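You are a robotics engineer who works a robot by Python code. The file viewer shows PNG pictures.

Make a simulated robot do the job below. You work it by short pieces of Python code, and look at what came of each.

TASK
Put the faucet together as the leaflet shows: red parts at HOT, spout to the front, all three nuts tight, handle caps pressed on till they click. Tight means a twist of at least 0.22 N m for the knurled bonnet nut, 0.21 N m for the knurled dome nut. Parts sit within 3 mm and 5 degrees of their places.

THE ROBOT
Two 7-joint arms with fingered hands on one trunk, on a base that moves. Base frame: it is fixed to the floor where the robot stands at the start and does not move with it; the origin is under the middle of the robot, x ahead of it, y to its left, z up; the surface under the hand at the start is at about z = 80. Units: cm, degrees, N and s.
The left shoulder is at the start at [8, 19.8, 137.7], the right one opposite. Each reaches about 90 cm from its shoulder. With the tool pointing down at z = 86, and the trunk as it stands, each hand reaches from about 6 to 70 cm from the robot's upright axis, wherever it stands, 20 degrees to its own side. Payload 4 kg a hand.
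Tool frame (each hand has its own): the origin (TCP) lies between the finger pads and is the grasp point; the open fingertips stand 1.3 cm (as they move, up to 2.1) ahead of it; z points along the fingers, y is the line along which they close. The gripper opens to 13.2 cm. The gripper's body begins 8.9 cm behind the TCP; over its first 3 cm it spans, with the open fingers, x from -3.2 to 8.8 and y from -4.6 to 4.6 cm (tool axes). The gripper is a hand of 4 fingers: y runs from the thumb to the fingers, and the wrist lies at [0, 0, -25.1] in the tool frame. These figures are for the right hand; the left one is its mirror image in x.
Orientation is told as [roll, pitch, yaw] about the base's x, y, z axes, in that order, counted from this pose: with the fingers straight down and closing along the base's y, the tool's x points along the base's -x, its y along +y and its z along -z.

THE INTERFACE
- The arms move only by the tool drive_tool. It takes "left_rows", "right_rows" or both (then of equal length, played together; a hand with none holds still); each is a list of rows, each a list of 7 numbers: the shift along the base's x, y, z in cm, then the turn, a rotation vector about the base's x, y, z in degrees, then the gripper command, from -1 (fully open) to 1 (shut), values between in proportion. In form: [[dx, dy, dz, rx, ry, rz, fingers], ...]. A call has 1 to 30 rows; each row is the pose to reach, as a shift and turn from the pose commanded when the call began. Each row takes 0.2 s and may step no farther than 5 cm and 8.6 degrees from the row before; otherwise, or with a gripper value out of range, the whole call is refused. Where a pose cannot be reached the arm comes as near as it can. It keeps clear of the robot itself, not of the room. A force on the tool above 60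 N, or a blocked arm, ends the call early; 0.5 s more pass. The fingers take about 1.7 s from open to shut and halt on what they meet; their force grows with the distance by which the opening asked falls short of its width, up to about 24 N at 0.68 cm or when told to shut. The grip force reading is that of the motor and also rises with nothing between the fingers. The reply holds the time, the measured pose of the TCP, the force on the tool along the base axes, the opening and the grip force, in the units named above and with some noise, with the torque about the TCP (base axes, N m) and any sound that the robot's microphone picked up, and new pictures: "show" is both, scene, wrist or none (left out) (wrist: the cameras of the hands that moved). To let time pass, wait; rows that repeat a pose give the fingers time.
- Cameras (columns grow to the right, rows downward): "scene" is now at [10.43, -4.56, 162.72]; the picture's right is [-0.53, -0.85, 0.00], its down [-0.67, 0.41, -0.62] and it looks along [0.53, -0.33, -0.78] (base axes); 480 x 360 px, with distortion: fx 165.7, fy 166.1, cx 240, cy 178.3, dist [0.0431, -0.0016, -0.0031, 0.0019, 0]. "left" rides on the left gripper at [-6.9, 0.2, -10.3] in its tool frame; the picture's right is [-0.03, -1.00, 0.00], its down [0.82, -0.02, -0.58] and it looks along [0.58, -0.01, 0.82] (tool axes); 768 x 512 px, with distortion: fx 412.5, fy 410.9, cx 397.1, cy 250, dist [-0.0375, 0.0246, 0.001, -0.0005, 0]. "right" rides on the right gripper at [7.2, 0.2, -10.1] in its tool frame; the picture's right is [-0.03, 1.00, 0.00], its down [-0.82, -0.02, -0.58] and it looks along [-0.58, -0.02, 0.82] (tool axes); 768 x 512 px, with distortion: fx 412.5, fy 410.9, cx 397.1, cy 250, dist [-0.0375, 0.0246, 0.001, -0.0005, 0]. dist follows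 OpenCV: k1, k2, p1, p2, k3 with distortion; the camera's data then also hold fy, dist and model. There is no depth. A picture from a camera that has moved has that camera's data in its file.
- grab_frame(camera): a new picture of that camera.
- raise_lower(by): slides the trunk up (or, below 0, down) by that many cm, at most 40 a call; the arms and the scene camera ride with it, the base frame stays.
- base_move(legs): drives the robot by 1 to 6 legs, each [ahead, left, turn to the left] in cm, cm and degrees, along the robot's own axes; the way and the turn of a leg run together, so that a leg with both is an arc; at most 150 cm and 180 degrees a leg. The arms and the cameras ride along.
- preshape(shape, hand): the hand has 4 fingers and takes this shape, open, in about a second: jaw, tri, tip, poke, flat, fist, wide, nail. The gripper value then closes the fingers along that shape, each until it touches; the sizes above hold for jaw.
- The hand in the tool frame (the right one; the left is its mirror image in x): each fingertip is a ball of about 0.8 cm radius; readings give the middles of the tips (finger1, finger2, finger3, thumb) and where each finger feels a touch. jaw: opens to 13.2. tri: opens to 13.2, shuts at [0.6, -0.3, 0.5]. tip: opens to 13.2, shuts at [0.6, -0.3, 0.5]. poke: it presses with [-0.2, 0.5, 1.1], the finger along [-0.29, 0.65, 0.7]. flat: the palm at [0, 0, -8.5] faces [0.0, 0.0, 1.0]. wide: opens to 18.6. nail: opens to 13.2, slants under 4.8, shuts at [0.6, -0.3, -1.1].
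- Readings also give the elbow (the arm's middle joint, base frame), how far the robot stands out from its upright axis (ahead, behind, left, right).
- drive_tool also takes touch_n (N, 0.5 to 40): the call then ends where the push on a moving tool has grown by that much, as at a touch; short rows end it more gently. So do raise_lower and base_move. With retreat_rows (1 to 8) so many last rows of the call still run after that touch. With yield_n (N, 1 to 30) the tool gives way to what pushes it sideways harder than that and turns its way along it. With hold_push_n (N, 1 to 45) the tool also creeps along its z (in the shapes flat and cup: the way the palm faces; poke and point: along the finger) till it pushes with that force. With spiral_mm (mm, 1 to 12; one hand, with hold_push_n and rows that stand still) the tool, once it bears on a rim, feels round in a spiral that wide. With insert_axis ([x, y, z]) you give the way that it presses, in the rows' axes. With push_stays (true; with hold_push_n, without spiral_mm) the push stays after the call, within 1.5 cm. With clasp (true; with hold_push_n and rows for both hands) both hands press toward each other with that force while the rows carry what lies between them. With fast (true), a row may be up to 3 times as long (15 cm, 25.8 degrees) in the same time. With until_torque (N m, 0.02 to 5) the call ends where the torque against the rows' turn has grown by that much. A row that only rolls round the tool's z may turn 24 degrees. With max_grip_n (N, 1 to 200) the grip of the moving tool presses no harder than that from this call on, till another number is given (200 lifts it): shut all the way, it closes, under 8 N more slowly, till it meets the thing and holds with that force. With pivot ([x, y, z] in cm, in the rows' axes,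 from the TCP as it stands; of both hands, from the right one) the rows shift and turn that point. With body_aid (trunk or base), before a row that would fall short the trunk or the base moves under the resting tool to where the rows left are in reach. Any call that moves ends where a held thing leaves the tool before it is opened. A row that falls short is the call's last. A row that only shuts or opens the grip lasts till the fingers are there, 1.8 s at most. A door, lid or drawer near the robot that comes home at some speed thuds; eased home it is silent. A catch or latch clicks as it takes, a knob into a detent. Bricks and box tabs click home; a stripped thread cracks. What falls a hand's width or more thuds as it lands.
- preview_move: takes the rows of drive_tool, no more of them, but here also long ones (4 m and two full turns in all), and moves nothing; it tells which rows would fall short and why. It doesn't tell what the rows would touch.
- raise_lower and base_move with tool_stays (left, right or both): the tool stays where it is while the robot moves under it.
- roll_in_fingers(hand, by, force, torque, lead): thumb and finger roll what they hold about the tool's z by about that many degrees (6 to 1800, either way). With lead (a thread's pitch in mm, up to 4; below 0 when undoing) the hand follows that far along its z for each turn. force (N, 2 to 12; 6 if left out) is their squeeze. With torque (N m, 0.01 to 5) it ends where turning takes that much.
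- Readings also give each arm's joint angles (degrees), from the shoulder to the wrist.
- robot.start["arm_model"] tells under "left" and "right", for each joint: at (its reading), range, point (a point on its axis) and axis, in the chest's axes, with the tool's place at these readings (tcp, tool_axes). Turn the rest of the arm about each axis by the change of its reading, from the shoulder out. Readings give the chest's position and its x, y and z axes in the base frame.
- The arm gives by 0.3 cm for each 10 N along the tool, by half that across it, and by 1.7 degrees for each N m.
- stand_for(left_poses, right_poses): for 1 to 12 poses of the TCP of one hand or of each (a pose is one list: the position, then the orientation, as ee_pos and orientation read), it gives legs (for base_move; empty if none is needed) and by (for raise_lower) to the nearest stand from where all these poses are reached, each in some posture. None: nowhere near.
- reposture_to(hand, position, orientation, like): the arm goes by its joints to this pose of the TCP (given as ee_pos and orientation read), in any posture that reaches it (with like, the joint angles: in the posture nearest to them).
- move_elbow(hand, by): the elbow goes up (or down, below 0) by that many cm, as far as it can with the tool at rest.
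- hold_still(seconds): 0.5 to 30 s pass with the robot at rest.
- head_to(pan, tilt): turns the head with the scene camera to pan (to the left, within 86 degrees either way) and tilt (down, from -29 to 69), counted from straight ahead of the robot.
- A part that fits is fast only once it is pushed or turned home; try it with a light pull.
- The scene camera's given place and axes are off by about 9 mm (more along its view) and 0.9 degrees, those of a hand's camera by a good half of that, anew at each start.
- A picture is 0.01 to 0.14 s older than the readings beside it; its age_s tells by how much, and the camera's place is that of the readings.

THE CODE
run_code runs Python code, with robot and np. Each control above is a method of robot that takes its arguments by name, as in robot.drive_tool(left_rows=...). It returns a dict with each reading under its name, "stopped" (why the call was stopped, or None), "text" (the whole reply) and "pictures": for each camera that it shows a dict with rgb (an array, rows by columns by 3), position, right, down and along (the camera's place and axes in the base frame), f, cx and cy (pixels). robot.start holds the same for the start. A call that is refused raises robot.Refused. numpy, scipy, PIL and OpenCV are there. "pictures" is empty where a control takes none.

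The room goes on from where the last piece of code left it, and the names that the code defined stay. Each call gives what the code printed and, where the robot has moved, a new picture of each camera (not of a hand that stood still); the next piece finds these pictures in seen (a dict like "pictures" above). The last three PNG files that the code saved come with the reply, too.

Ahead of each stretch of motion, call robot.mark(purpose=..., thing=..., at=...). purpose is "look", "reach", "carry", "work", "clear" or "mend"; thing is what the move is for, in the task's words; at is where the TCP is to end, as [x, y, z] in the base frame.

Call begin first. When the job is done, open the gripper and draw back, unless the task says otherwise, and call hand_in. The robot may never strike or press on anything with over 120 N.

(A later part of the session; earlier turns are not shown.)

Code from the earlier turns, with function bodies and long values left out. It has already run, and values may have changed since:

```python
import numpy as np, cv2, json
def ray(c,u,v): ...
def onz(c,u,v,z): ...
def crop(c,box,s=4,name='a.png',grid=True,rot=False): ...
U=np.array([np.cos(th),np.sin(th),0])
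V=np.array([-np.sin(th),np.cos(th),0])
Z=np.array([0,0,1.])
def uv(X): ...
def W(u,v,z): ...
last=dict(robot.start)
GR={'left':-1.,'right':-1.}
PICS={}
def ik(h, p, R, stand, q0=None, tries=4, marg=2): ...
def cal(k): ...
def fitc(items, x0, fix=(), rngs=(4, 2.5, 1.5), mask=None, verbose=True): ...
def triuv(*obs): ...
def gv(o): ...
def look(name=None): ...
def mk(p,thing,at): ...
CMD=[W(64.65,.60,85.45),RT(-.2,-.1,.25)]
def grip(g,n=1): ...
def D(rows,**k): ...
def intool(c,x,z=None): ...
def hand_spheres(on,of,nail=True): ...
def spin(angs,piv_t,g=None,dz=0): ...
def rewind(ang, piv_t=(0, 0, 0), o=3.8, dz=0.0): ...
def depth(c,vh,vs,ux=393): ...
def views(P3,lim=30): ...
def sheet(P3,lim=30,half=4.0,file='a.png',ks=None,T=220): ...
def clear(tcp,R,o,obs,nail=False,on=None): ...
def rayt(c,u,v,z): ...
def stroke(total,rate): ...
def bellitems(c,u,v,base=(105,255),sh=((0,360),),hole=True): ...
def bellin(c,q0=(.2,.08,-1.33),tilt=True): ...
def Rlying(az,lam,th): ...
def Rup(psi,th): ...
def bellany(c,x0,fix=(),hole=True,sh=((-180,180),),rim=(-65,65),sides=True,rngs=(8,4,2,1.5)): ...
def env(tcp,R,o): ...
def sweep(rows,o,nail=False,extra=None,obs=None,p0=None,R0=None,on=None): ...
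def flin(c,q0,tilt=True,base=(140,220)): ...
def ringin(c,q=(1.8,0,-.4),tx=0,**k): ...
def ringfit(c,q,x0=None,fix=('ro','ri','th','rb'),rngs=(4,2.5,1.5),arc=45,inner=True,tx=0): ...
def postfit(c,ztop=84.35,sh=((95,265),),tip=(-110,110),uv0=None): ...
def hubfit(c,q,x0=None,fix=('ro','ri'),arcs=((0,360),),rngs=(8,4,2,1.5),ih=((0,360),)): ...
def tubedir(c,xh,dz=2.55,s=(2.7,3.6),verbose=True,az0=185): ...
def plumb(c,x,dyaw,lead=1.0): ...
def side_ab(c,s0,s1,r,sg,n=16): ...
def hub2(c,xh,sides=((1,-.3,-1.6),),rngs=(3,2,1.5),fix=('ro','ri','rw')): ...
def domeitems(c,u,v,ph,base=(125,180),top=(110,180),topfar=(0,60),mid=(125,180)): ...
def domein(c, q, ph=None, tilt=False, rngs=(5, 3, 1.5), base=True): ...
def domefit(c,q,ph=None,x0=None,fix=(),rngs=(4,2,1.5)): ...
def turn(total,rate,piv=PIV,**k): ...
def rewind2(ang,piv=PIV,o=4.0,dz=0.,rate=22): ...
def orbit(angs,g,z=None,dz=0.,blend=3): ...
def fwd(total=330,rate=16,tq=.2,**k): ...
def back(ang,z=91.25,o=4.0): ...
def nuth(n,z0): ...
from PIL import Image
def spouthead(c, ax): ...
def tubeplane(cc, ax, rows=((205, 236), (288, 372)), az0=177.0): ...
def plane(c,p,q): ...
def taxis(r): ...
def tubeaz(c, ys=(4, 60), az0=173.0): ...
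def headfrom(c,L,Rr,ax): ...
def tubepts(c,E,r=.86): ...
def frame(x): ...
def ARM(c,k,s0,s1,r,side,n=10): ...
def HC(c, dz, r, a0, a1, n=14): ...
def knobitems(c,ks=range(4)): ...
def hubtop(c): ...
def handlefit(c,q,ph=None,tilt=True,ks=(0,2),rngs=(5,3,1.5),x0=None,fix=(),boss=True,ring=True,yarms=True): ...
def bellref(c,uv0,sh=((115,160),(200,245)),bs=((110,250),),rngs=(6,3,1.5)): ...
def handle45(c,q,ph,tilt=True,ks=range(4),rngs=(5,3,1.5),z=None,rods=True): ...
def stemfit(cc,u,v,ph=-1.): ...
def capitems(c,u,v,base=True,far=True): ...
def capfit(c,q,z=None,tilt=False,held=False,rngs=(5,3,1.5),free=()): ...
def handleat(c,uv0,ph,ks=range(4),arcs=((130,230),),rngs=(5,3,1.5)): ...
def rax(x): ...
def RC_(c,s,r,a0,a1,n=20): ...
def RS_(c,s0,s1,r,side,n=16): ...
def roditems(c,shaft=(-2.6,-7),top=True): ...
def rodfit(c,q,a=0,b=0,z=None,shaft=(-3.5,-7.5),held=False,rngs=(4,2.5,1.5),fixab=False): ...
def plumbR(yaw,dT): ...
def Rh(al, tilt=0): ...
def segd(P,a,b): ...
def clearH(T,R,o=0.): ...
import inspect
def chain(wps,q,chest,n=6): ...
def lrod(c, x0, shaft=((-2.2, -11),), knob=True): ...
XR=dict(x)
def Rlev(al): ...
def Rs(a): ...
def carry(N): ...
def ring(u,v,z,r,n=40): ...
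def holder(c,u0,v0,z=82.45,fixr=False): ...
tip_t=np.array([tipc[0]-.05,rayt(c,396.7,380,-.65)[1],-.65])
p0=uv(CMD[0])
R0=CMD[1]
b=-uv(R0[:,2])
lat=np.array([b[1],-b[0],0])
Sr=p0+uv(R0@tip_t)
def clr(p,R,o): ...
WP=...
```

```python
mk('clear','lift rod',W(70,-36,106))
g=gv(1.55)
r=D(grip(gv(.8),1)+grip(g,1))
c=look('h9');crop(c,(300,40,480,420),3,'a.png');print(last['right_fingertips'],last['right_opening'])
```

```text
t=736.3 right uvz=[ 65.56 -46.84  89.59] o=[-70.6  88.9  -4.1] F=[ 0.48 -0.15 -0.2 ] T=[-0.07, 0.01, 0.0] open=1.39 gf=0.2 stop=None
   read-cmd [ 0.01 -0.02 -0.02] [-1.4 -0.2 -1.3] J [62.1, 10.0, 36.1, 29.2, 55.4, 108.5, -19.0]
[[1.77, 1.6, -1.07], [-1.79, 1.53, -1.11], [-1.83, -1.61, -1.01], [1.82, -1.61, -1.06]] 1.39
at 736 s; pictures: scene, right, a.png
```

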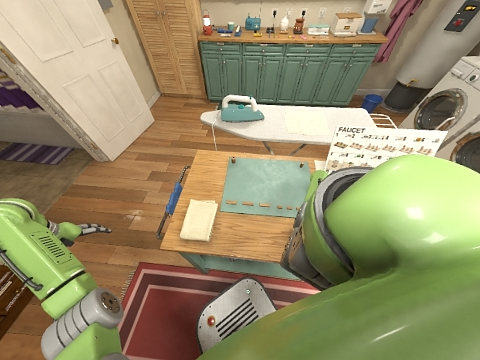

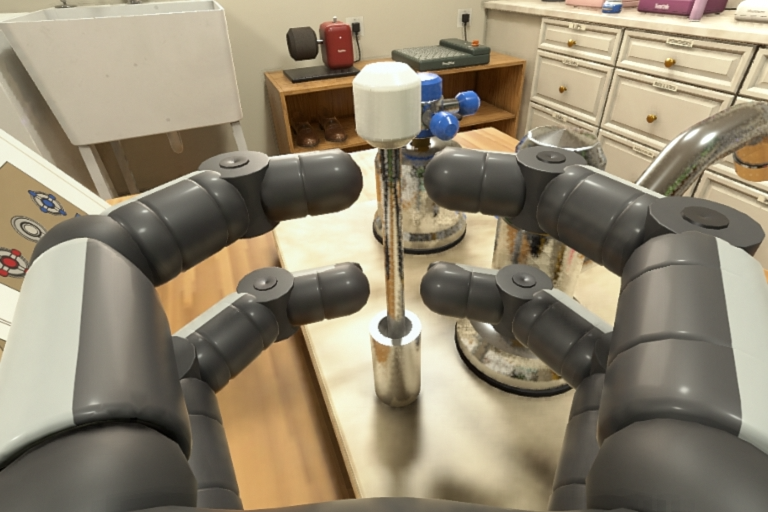

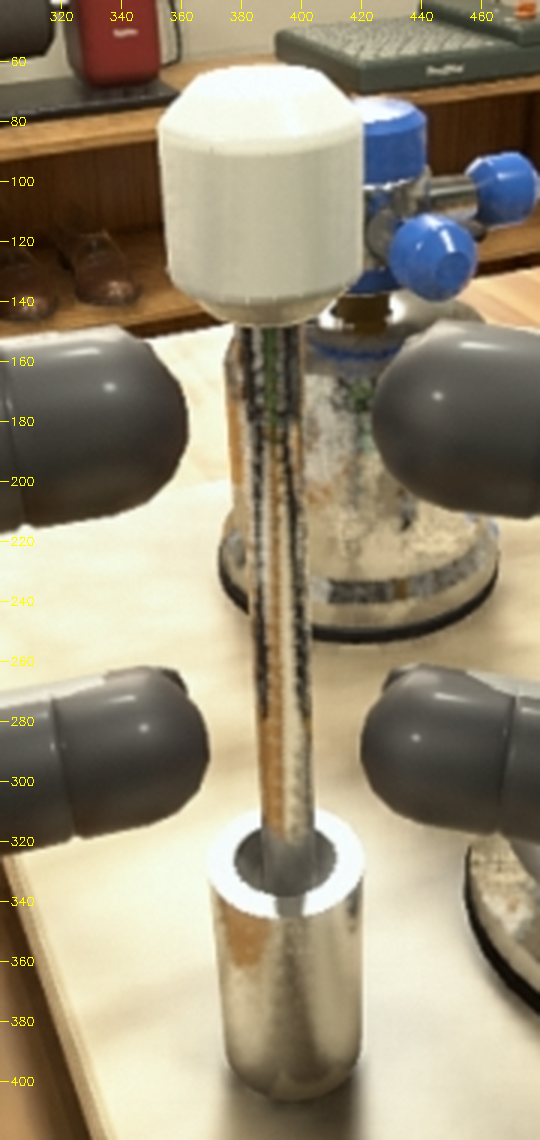

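```python
c=cal('h9')
crop(c,(370,55,500,265),5,'a.png')
def zat(c,px,py,u,v,rnear=0):
    d=ray(c,px,py);o=np.array(c['position']);C=W(u,v,0);h=d[:2]/np.linalg.norm(d[:2]);t=((C[:2]-o[:2])@h-rnear)/np.linalg.norm(d[:2]);return uv(o+d*t)
print('gasket bottom',zat(c,420,253,59.93,-56.43,2.65),'hub bottom',zat(c,420,138,59.93,-56.43,1.1),'stem foot',zat(c,420,150,59.93,-56.43,.55),'cap top',zat(c,420,75,59.93,-56.43,0))
A=np.array(Image.fromarray(PICS['leafA']['rgb']).crop((120,0,345,115)).resize((225*6,115*6),Image.LANCZOS))[::-1,::-1];Image.fromarray(A).save('b.png')
A=np.array(Image.fromarray(PICS['leafB']['rgb']).crop((385,0,610,135)).resize((225*6,135*6),Image.LANCZOS))[::-1,::-1];Image.fromarray(A).save('c.png')
```

```text
gasket bottom [ 61.19 -54.1   82.25] hub bottom [ 60.51 -55.49  88.54] stem foot [ 60.26 -55.98  87.66] cap top [ 60.03 -56.48  91.43]
at 736 s; pictures: a.png, b.png, c.png
```

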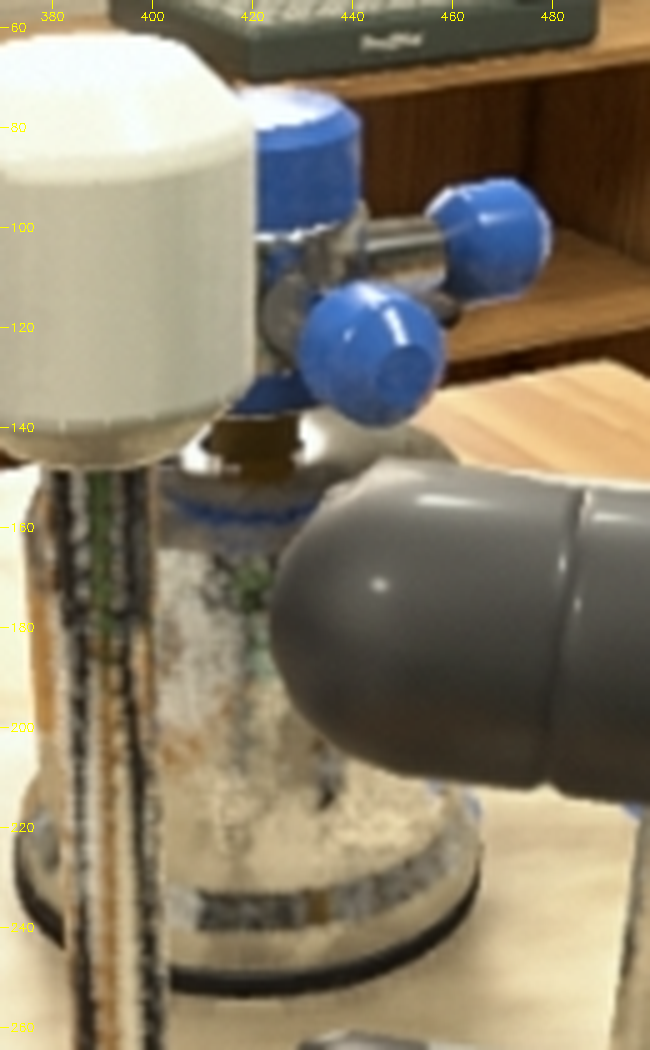

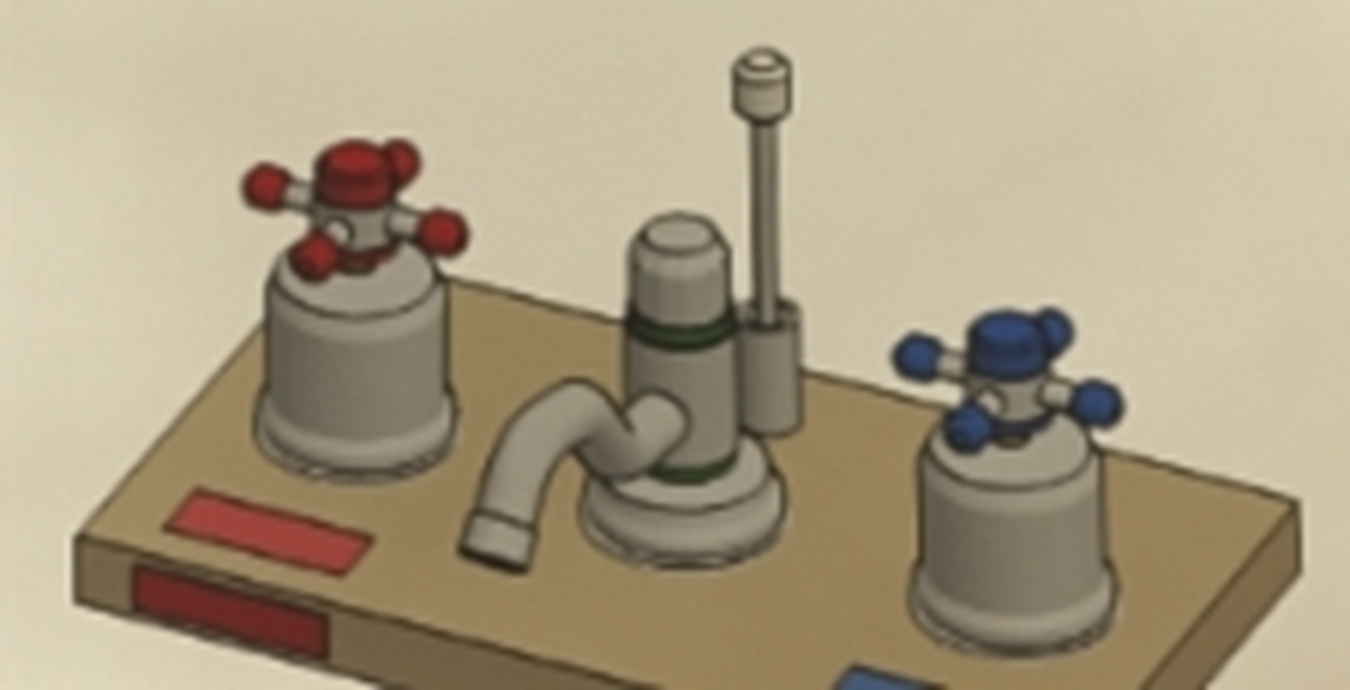

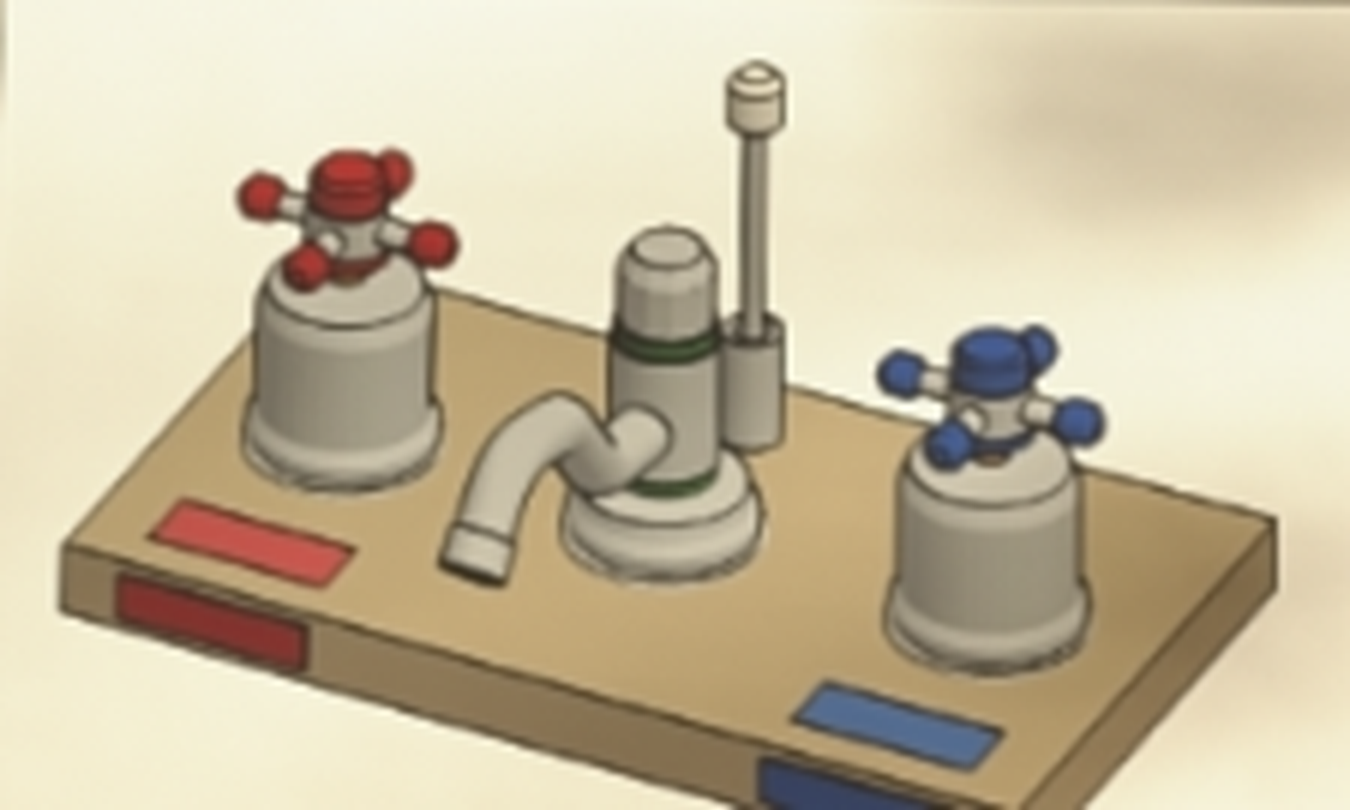

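```python
p0=uv(CMD[0]);R0=CMD[1];g0=GR['right']
WP=((.3,.05,0,0),(.8,.25,0,0),(1.3,.6,.1,0),(1.9,1.05,.4,0),(2.45,1.55,1.15,0),(2.95,1.95,2.4,0),(3.5,2.2,4.1,0),(4.3,2.3,6.2,0),(5.4,2.1,8.5,.08),(6.9,1.6,10.7,.25),(8.7,.8,12.6,.45),(10.6,-.1,14,.65),(12.3,-1,15,.85),(13.6,-1.7,15.6,1),(14.2,-2,15.9,1),(14.4,-2.1,16,1))
rows=[];q=np.array(last['right_joint angles'],float)
for s,l,dz,a in WP:
    d=b*s+lat*l+[0,0,dz];g=g0+(-1-g0)*a;rows.append([float(v) for v in [*W(*d),0,0,0,g]])
    e,q=ik('right',W(*(p0+d)),R0,(14.64,5.77,38.1,126.8),q,1)
    print((p0+d).round(1),round(e,2),q.round(),{k:v for k,v in clr(p0+d,R0,(1-g)/2*13.2).items() if v<3.5})
print(robot.preview_move(right_rows=rows)['text'])
```

```text
[ 65.7 -46.6  89.6] 0.0 [ 62.  12.  35.  28.  55. 110. -19.] {'Hbell': 0.76, 'Hhub': 2.07, 'Harm': 1.19, 'post': 1.57, 'holder': 1.37, 'leaf': 2.65, 'shaft': 0.54, 'knob': 0.5}
[ 66.1 -46.2  89.6] 0.0 [ 61.  13.  34.  28.  55. 110. -20.] {'Hbell': 0.76, 'Hhub': 2.07, 'Harm': 1.17, 'post': 2.11, 'holder': 1.44, 'leaf': 2.55, 'shaft': 0.8, 'knob': 0.73}
[ 66.6 -45.9  89.7] 0.0 [ 60.  14.  33.  27.  54. 111. -20.] {'Hbell': 0.93, 'Hhub': 2.24, 'Harm': 1.37, 'post': 2.72, 'holder': 1.63, 'leaf': 2.4, 'shaft': 0.96, 'knob': 0.77}
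[ 67.3 -45.5  90. ] 0.0 [ 60.  15.  32.  27.  54. 112. -21.] {'Hbell': 1.18, 'Hhub': 2.46, 'Harm': 1.42, 'post': 3.46, 'holder': 2.1, 'leaf': 2.19, 'shaft': 1.33, 'knob': 0.94}
[ 68.  -45.2  90.8] 0.0 [ 59.  16.  32.  27.  54. 113. -22.] {'Hbell': 1.76, 'Hhub': 2.89, 'Harm': 1.42, 'holder': 2.99, 'leaf': 2.08, 'shaft': 1.79, 'knob': 1.28}
[ 68.5 -44.9  92. ] 0.0 [ 58.  16.  34.  29.  53. 114. -25.] {'Hbell': 2.7, 'Hhub': 3.24, 'Harm': 1.59, 'leaf': 2.31, 'shaft': 2.31, 'knob': 1.78}
[ 69.  -44.5  93.7] 0.0 [ 58.  15.  36.  31.  53. 115. -28.] {'Harm': 2.27, 'leaf': 2.9, 'shaft': 2.88, 'knob': 2.42}
[ 69.4 -43.8  95.8] 0.0 [ 57.  13.  39.  33.  52. 116. -33.] {'knob': 3.18}
[ 69.6 -42.7  98.1] 0.0 [ 56.  11.  41.  37.  50. 118. -38.] {}
[ 69.8 -41.1 100.3] 0.0 [ 54.   9.  43.  41.  48. 121. -44.] {}
[ 69.8 -39.2 102.3] 0.0 [ 52.   7.  44.  45.  45. 125. -50.] {}
[ 69.7 -37.1 103.7] 0.0 [ 49.   6.  46.  48.  42. 128. -55.] {}
[ 69.6 -35.2 104.7] 0.0 [ 47.   5.  44.  53.  39. 132. -60.] {}
[ 69.4 -33.7 105.3] 0.0 [ 45.   5.  45.  54.  36. 135. -64.] {}
[ 69.4 -33.  105.6] 0.0 [ 44.   5.  45.  55.  35. 136. -66.] {}
[ 69.4 -32.8 105.7] 0.0 [ 44.   4.  45.  55.  34. 137. -66.] {}
every row is in reach
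right fingertips at the last pose, as now bent (base frame): [[53.7, -52.5, 107.6], [53.8, -52.6, 104.0], [56.0, -54.8, 104.0], [56.0, -54.7, 107.6]]
at 736 s; pictures: scene
```

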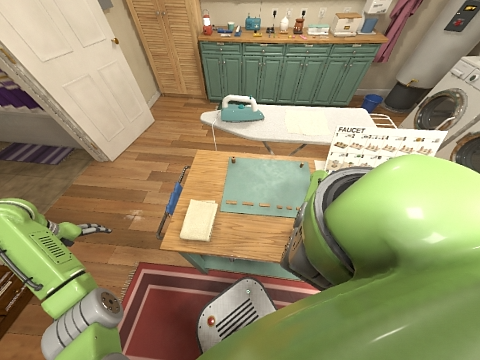

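```python
mk('clear','lift rod',W(69.4,-32.8,105.7))
r=D(rows)
c=look('h10');Image.fromarray(c['rgb']).resize((1536,1024),Image.LANCZOS).save('a.png')
```

```text
t=740.0 right uvz=[ 69.43 -32.77 105.85] o=[-71.5  89.   -5. ] F=[-0.3  -0.64  0.1 ] T=[0.03, 0.0, -0.01] open=11.46 gf=0.0 stop=None
   read-cmd [0.04 0.02 0.16] [-2.3 -0.1 -2.2] J [44.1, -2.8, 61.8, 40.6, 35.8, 136.8, -60.6]
at 740 s; pictures: scene, right, a.png
```

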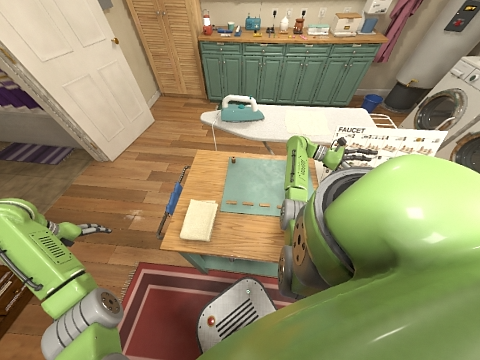

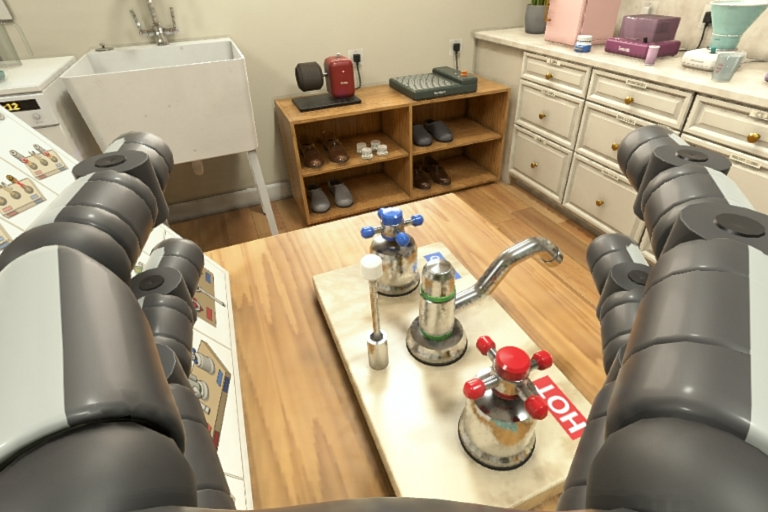

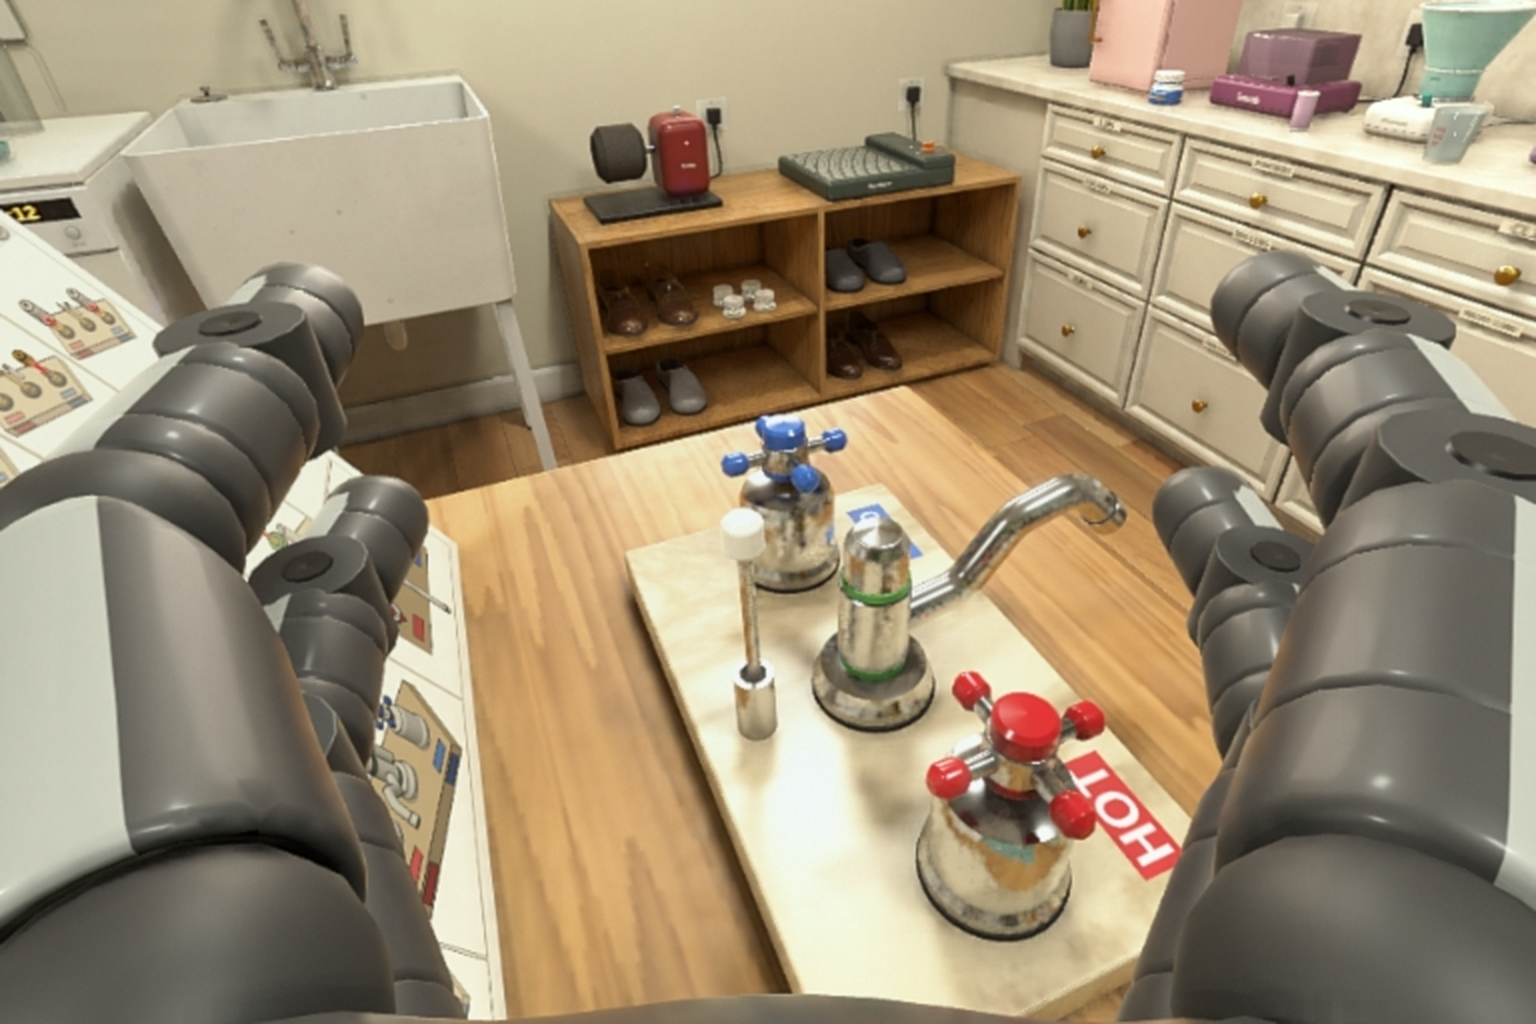

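```python
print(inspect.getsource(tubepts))
c=cal('h10')
crop(c,(340,190,600,480),4,'a.png')
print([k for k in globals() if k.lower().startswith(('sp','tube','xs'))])
# reference points
for nm,px,py,z in (('hot cap',513.3,356.5,91.5),('cold cap',391.5,211.5,91.5),('dome',437.5,264,91.9),('holder',377.2,337.5,85.77)):
    print(nm,uv(onz(c,px,py,z)))
```

```text
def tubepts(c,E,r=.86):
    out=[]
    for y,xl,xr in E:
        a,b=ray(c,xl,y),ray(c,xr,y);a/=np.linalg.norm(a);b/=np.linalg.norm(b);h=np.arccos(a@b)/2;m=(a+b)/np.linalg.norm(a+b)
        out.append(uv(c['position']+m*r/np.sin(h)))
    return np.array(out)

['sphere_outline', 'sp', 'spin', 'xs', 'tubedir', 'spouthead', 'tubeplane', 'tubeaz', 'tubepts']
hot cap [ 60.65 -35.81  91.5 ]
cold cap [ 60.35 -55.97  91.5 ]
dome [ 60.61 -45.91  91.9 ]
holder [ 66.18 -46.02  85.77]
at 740 s; pictures: a.png
```

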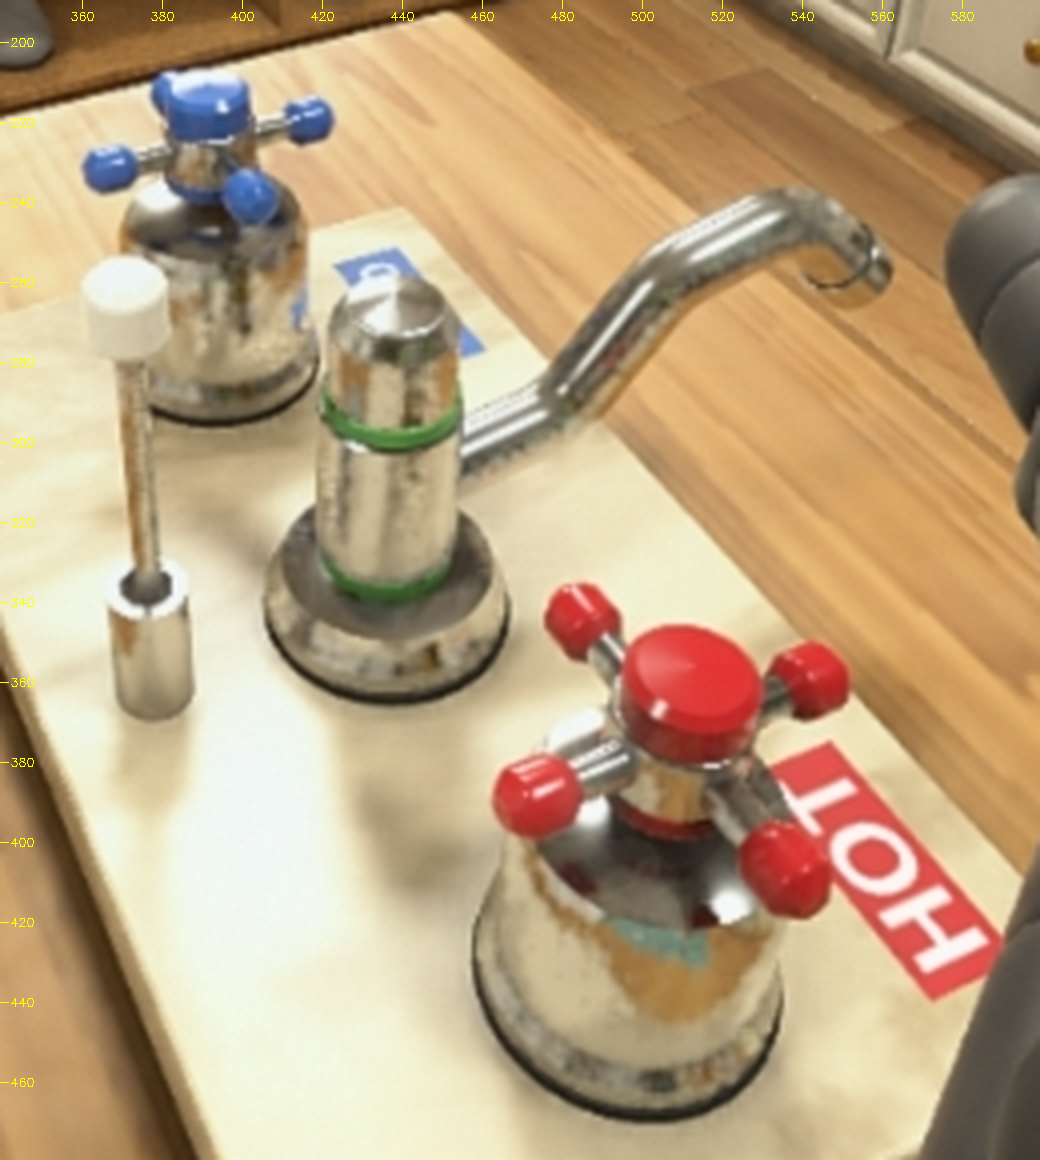

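```python
crop(cal('h7'),(675,175,765,265),9,'a.png');crop(cal('h10'),(520,225,575,280),14,'b.png')
c=cal('h10')
def az(a,b): d=a-b;return round(float(np.degrees(np.arctan2(d[1],d[0]))),1)
Hb=[uv(onz(c,x_,y_,89.65)) for x_,y_ in ((473.7,388.3),(541.7,359.3),(535.8,406.8),(485,344.3))]
Cb=[uv(onz(c,x_,y_,89.65)) for x_,y_ in ((367,231),(416.5,219),(402.2,238.3))]
print('hot arms',az(Hb[0],Hb[1]),az(Hb[2],Hb[3]),'cold',az(Cb[0],Cb[1]),np.mean(Hb,0),(Cb[0]+Cb[1])/2)
print('deck line',az(np.mean(Hb,0),(Cb[0]+Cb[1])/2))
x,it=rodfit(c,intool(c,dict(u=66.2,v=-46.05,z=93.75)),shaft=(-2.2,-7.3),z=93.75)
print('rod tilt deg',np.degrees([x['a'],x['b']]))
```

```text
hot arms -0.0 89.9 cold -1.4 [ 60.61 -35.95  89.65] [ 60.17 -56.36  89.65]
deck line 88.8
{'u': 66.09, 'v': -46.354, 'z': 93.75, 'a': -0.018, 'b': -0.056} shoulder in tool [-11.98  -1.97  14.  ] tilt [-86.33   9.88]
rod tilt deg [-1.05 -3.21]
at 740 s; pictures: a.png, b.png
```

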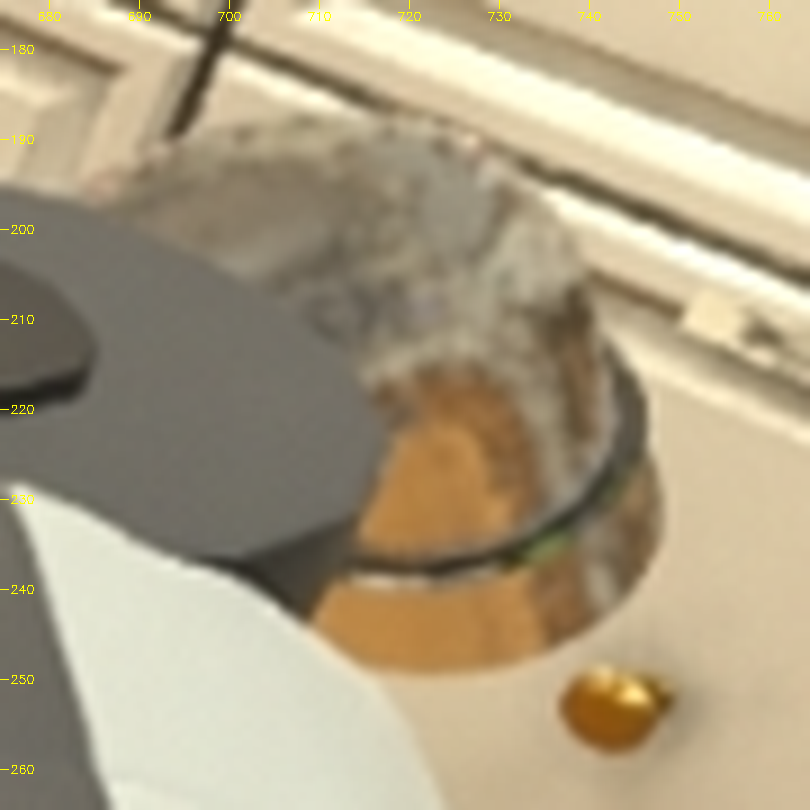

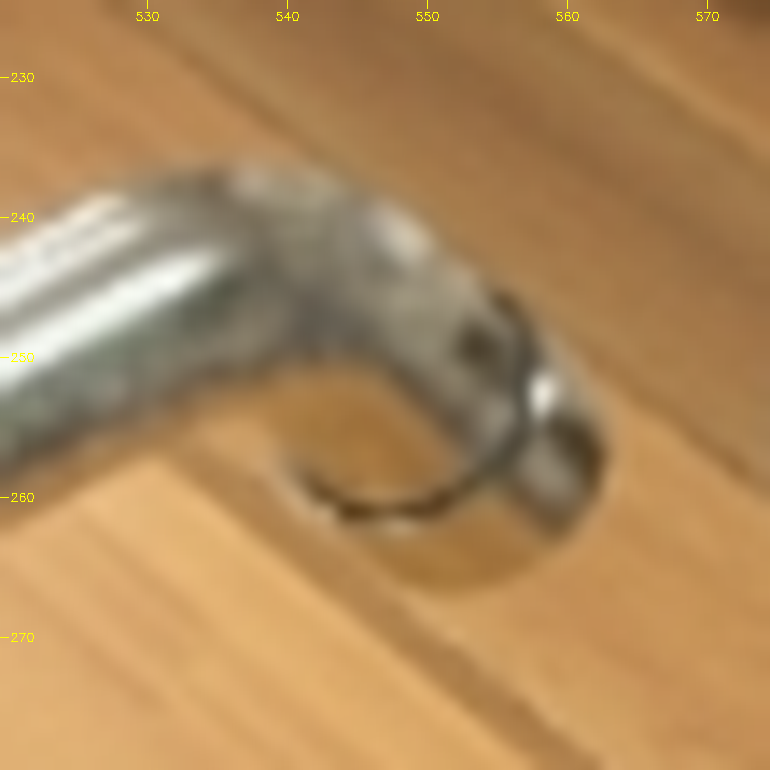

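```python
m=triuv(('h10',548.3,253),('h7',722.5,221.5));hd=triuv(('h10',377.2,337.5),('h7',395.8,394.2))
ctr=hd+np.array([-5.75,.1,0]);print('spout heading from holder',az(m,hd),'from post',az(m,ctr))
c9=cal('h9');it,geo,circ=lrod(c9,None,shaft=((-2.0,-7.2),));x9=fitc(it,dict(XR),rngs=(4,3,1.5));o9,a9=geo(x9);print(uv(o9),uv(a9))
xh9,_=holder(c9,66.1,-46.2);print('knob-holder at release',uv(o9)-[xh9['u'],xh9['v'],82.45])
c=cal('h10');xh,_=holder(c,66.2,-46.0)
for z in (93.5,93.75,94): x,it=rodfit(c,intool(c,dict(u=66.1,v=-46.3,z=z)),shaft=(-2.2,-7.3),z=z)
kn=triuv(('h10',371.3,266.7),('h9',387.3,104));hh=triuv(('h10',377.2,337.5),('h9',395,327));print(kn-hh,np.degrees(np.hypot(*(kn-hh)[:2])/(kn-hh)[2]))
print(last['right_opening']);r=robot.grab_frame(camera='right');print({k:v for k,v in r.items() if 'open' in k})
```

```text
[ 48.63 -46.03  89.18] [array([-0.1, -0.7]), array([0.3, 1.3])]
[ 65.92 -46.76  84.93] [array([ 0.2, -0.1]), array([-0.4,  0.1])]
spout heading from holder 177.6 from post 176.9
{'x': 4.186, 'y': -0.131, 'z': -0.785, 'sy': -0.016, 'sz': 0.032} n 80 med 0.22
[ 66.09 -46.04  93.96] [-0.02 -0.03  1.  ]
{'u': 66.101, 'v': -46.204, 'z': 82.45, 'r': 0.896} n 50 med 0.03
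knob-holder at release [-0.01  0.17 11.51]
{'u': 66.226, 'v': -46.135, 'z': 82.45, 'r': 0.887} n 52 med 0.04
{'u': 65.986, 'v': -46.683, 'z': 93.5, 'a': -0.023, 'b': -0.072} shoulder in tool [-12.23  -2.    14.34] tilt [-85.39   6.7 ]
{'u': 66.09, 'v': -46.358, 'z': 93.75, 'a': -0.017, 'b': -0.051} shoulder in tool [-11.98  -1.97  14.  ] tilt [-86.61  11.54]
{'u': 66.194, 'v': -46.047, 'z': 94, 'a': -0.014, 'b': -0.042} shoulder in tool [-11.74  -1.94  13.67] tilt [-87.13  14.55]
[ 66.14 -46.02  93.43] [array([0.6, 0.1]), array([-1.8, -0.2])]
[ 66.57 -44.92  87.11] [array([-0.4, -0.6]), array([1. , 1.6])]
[-0.43 -1.1   6.31] 10.747850669132735
11.46
{}
at 740 s; pictures: none, as the robot has not moved
```

Request:
hand_in()

```text
Handed in.
```

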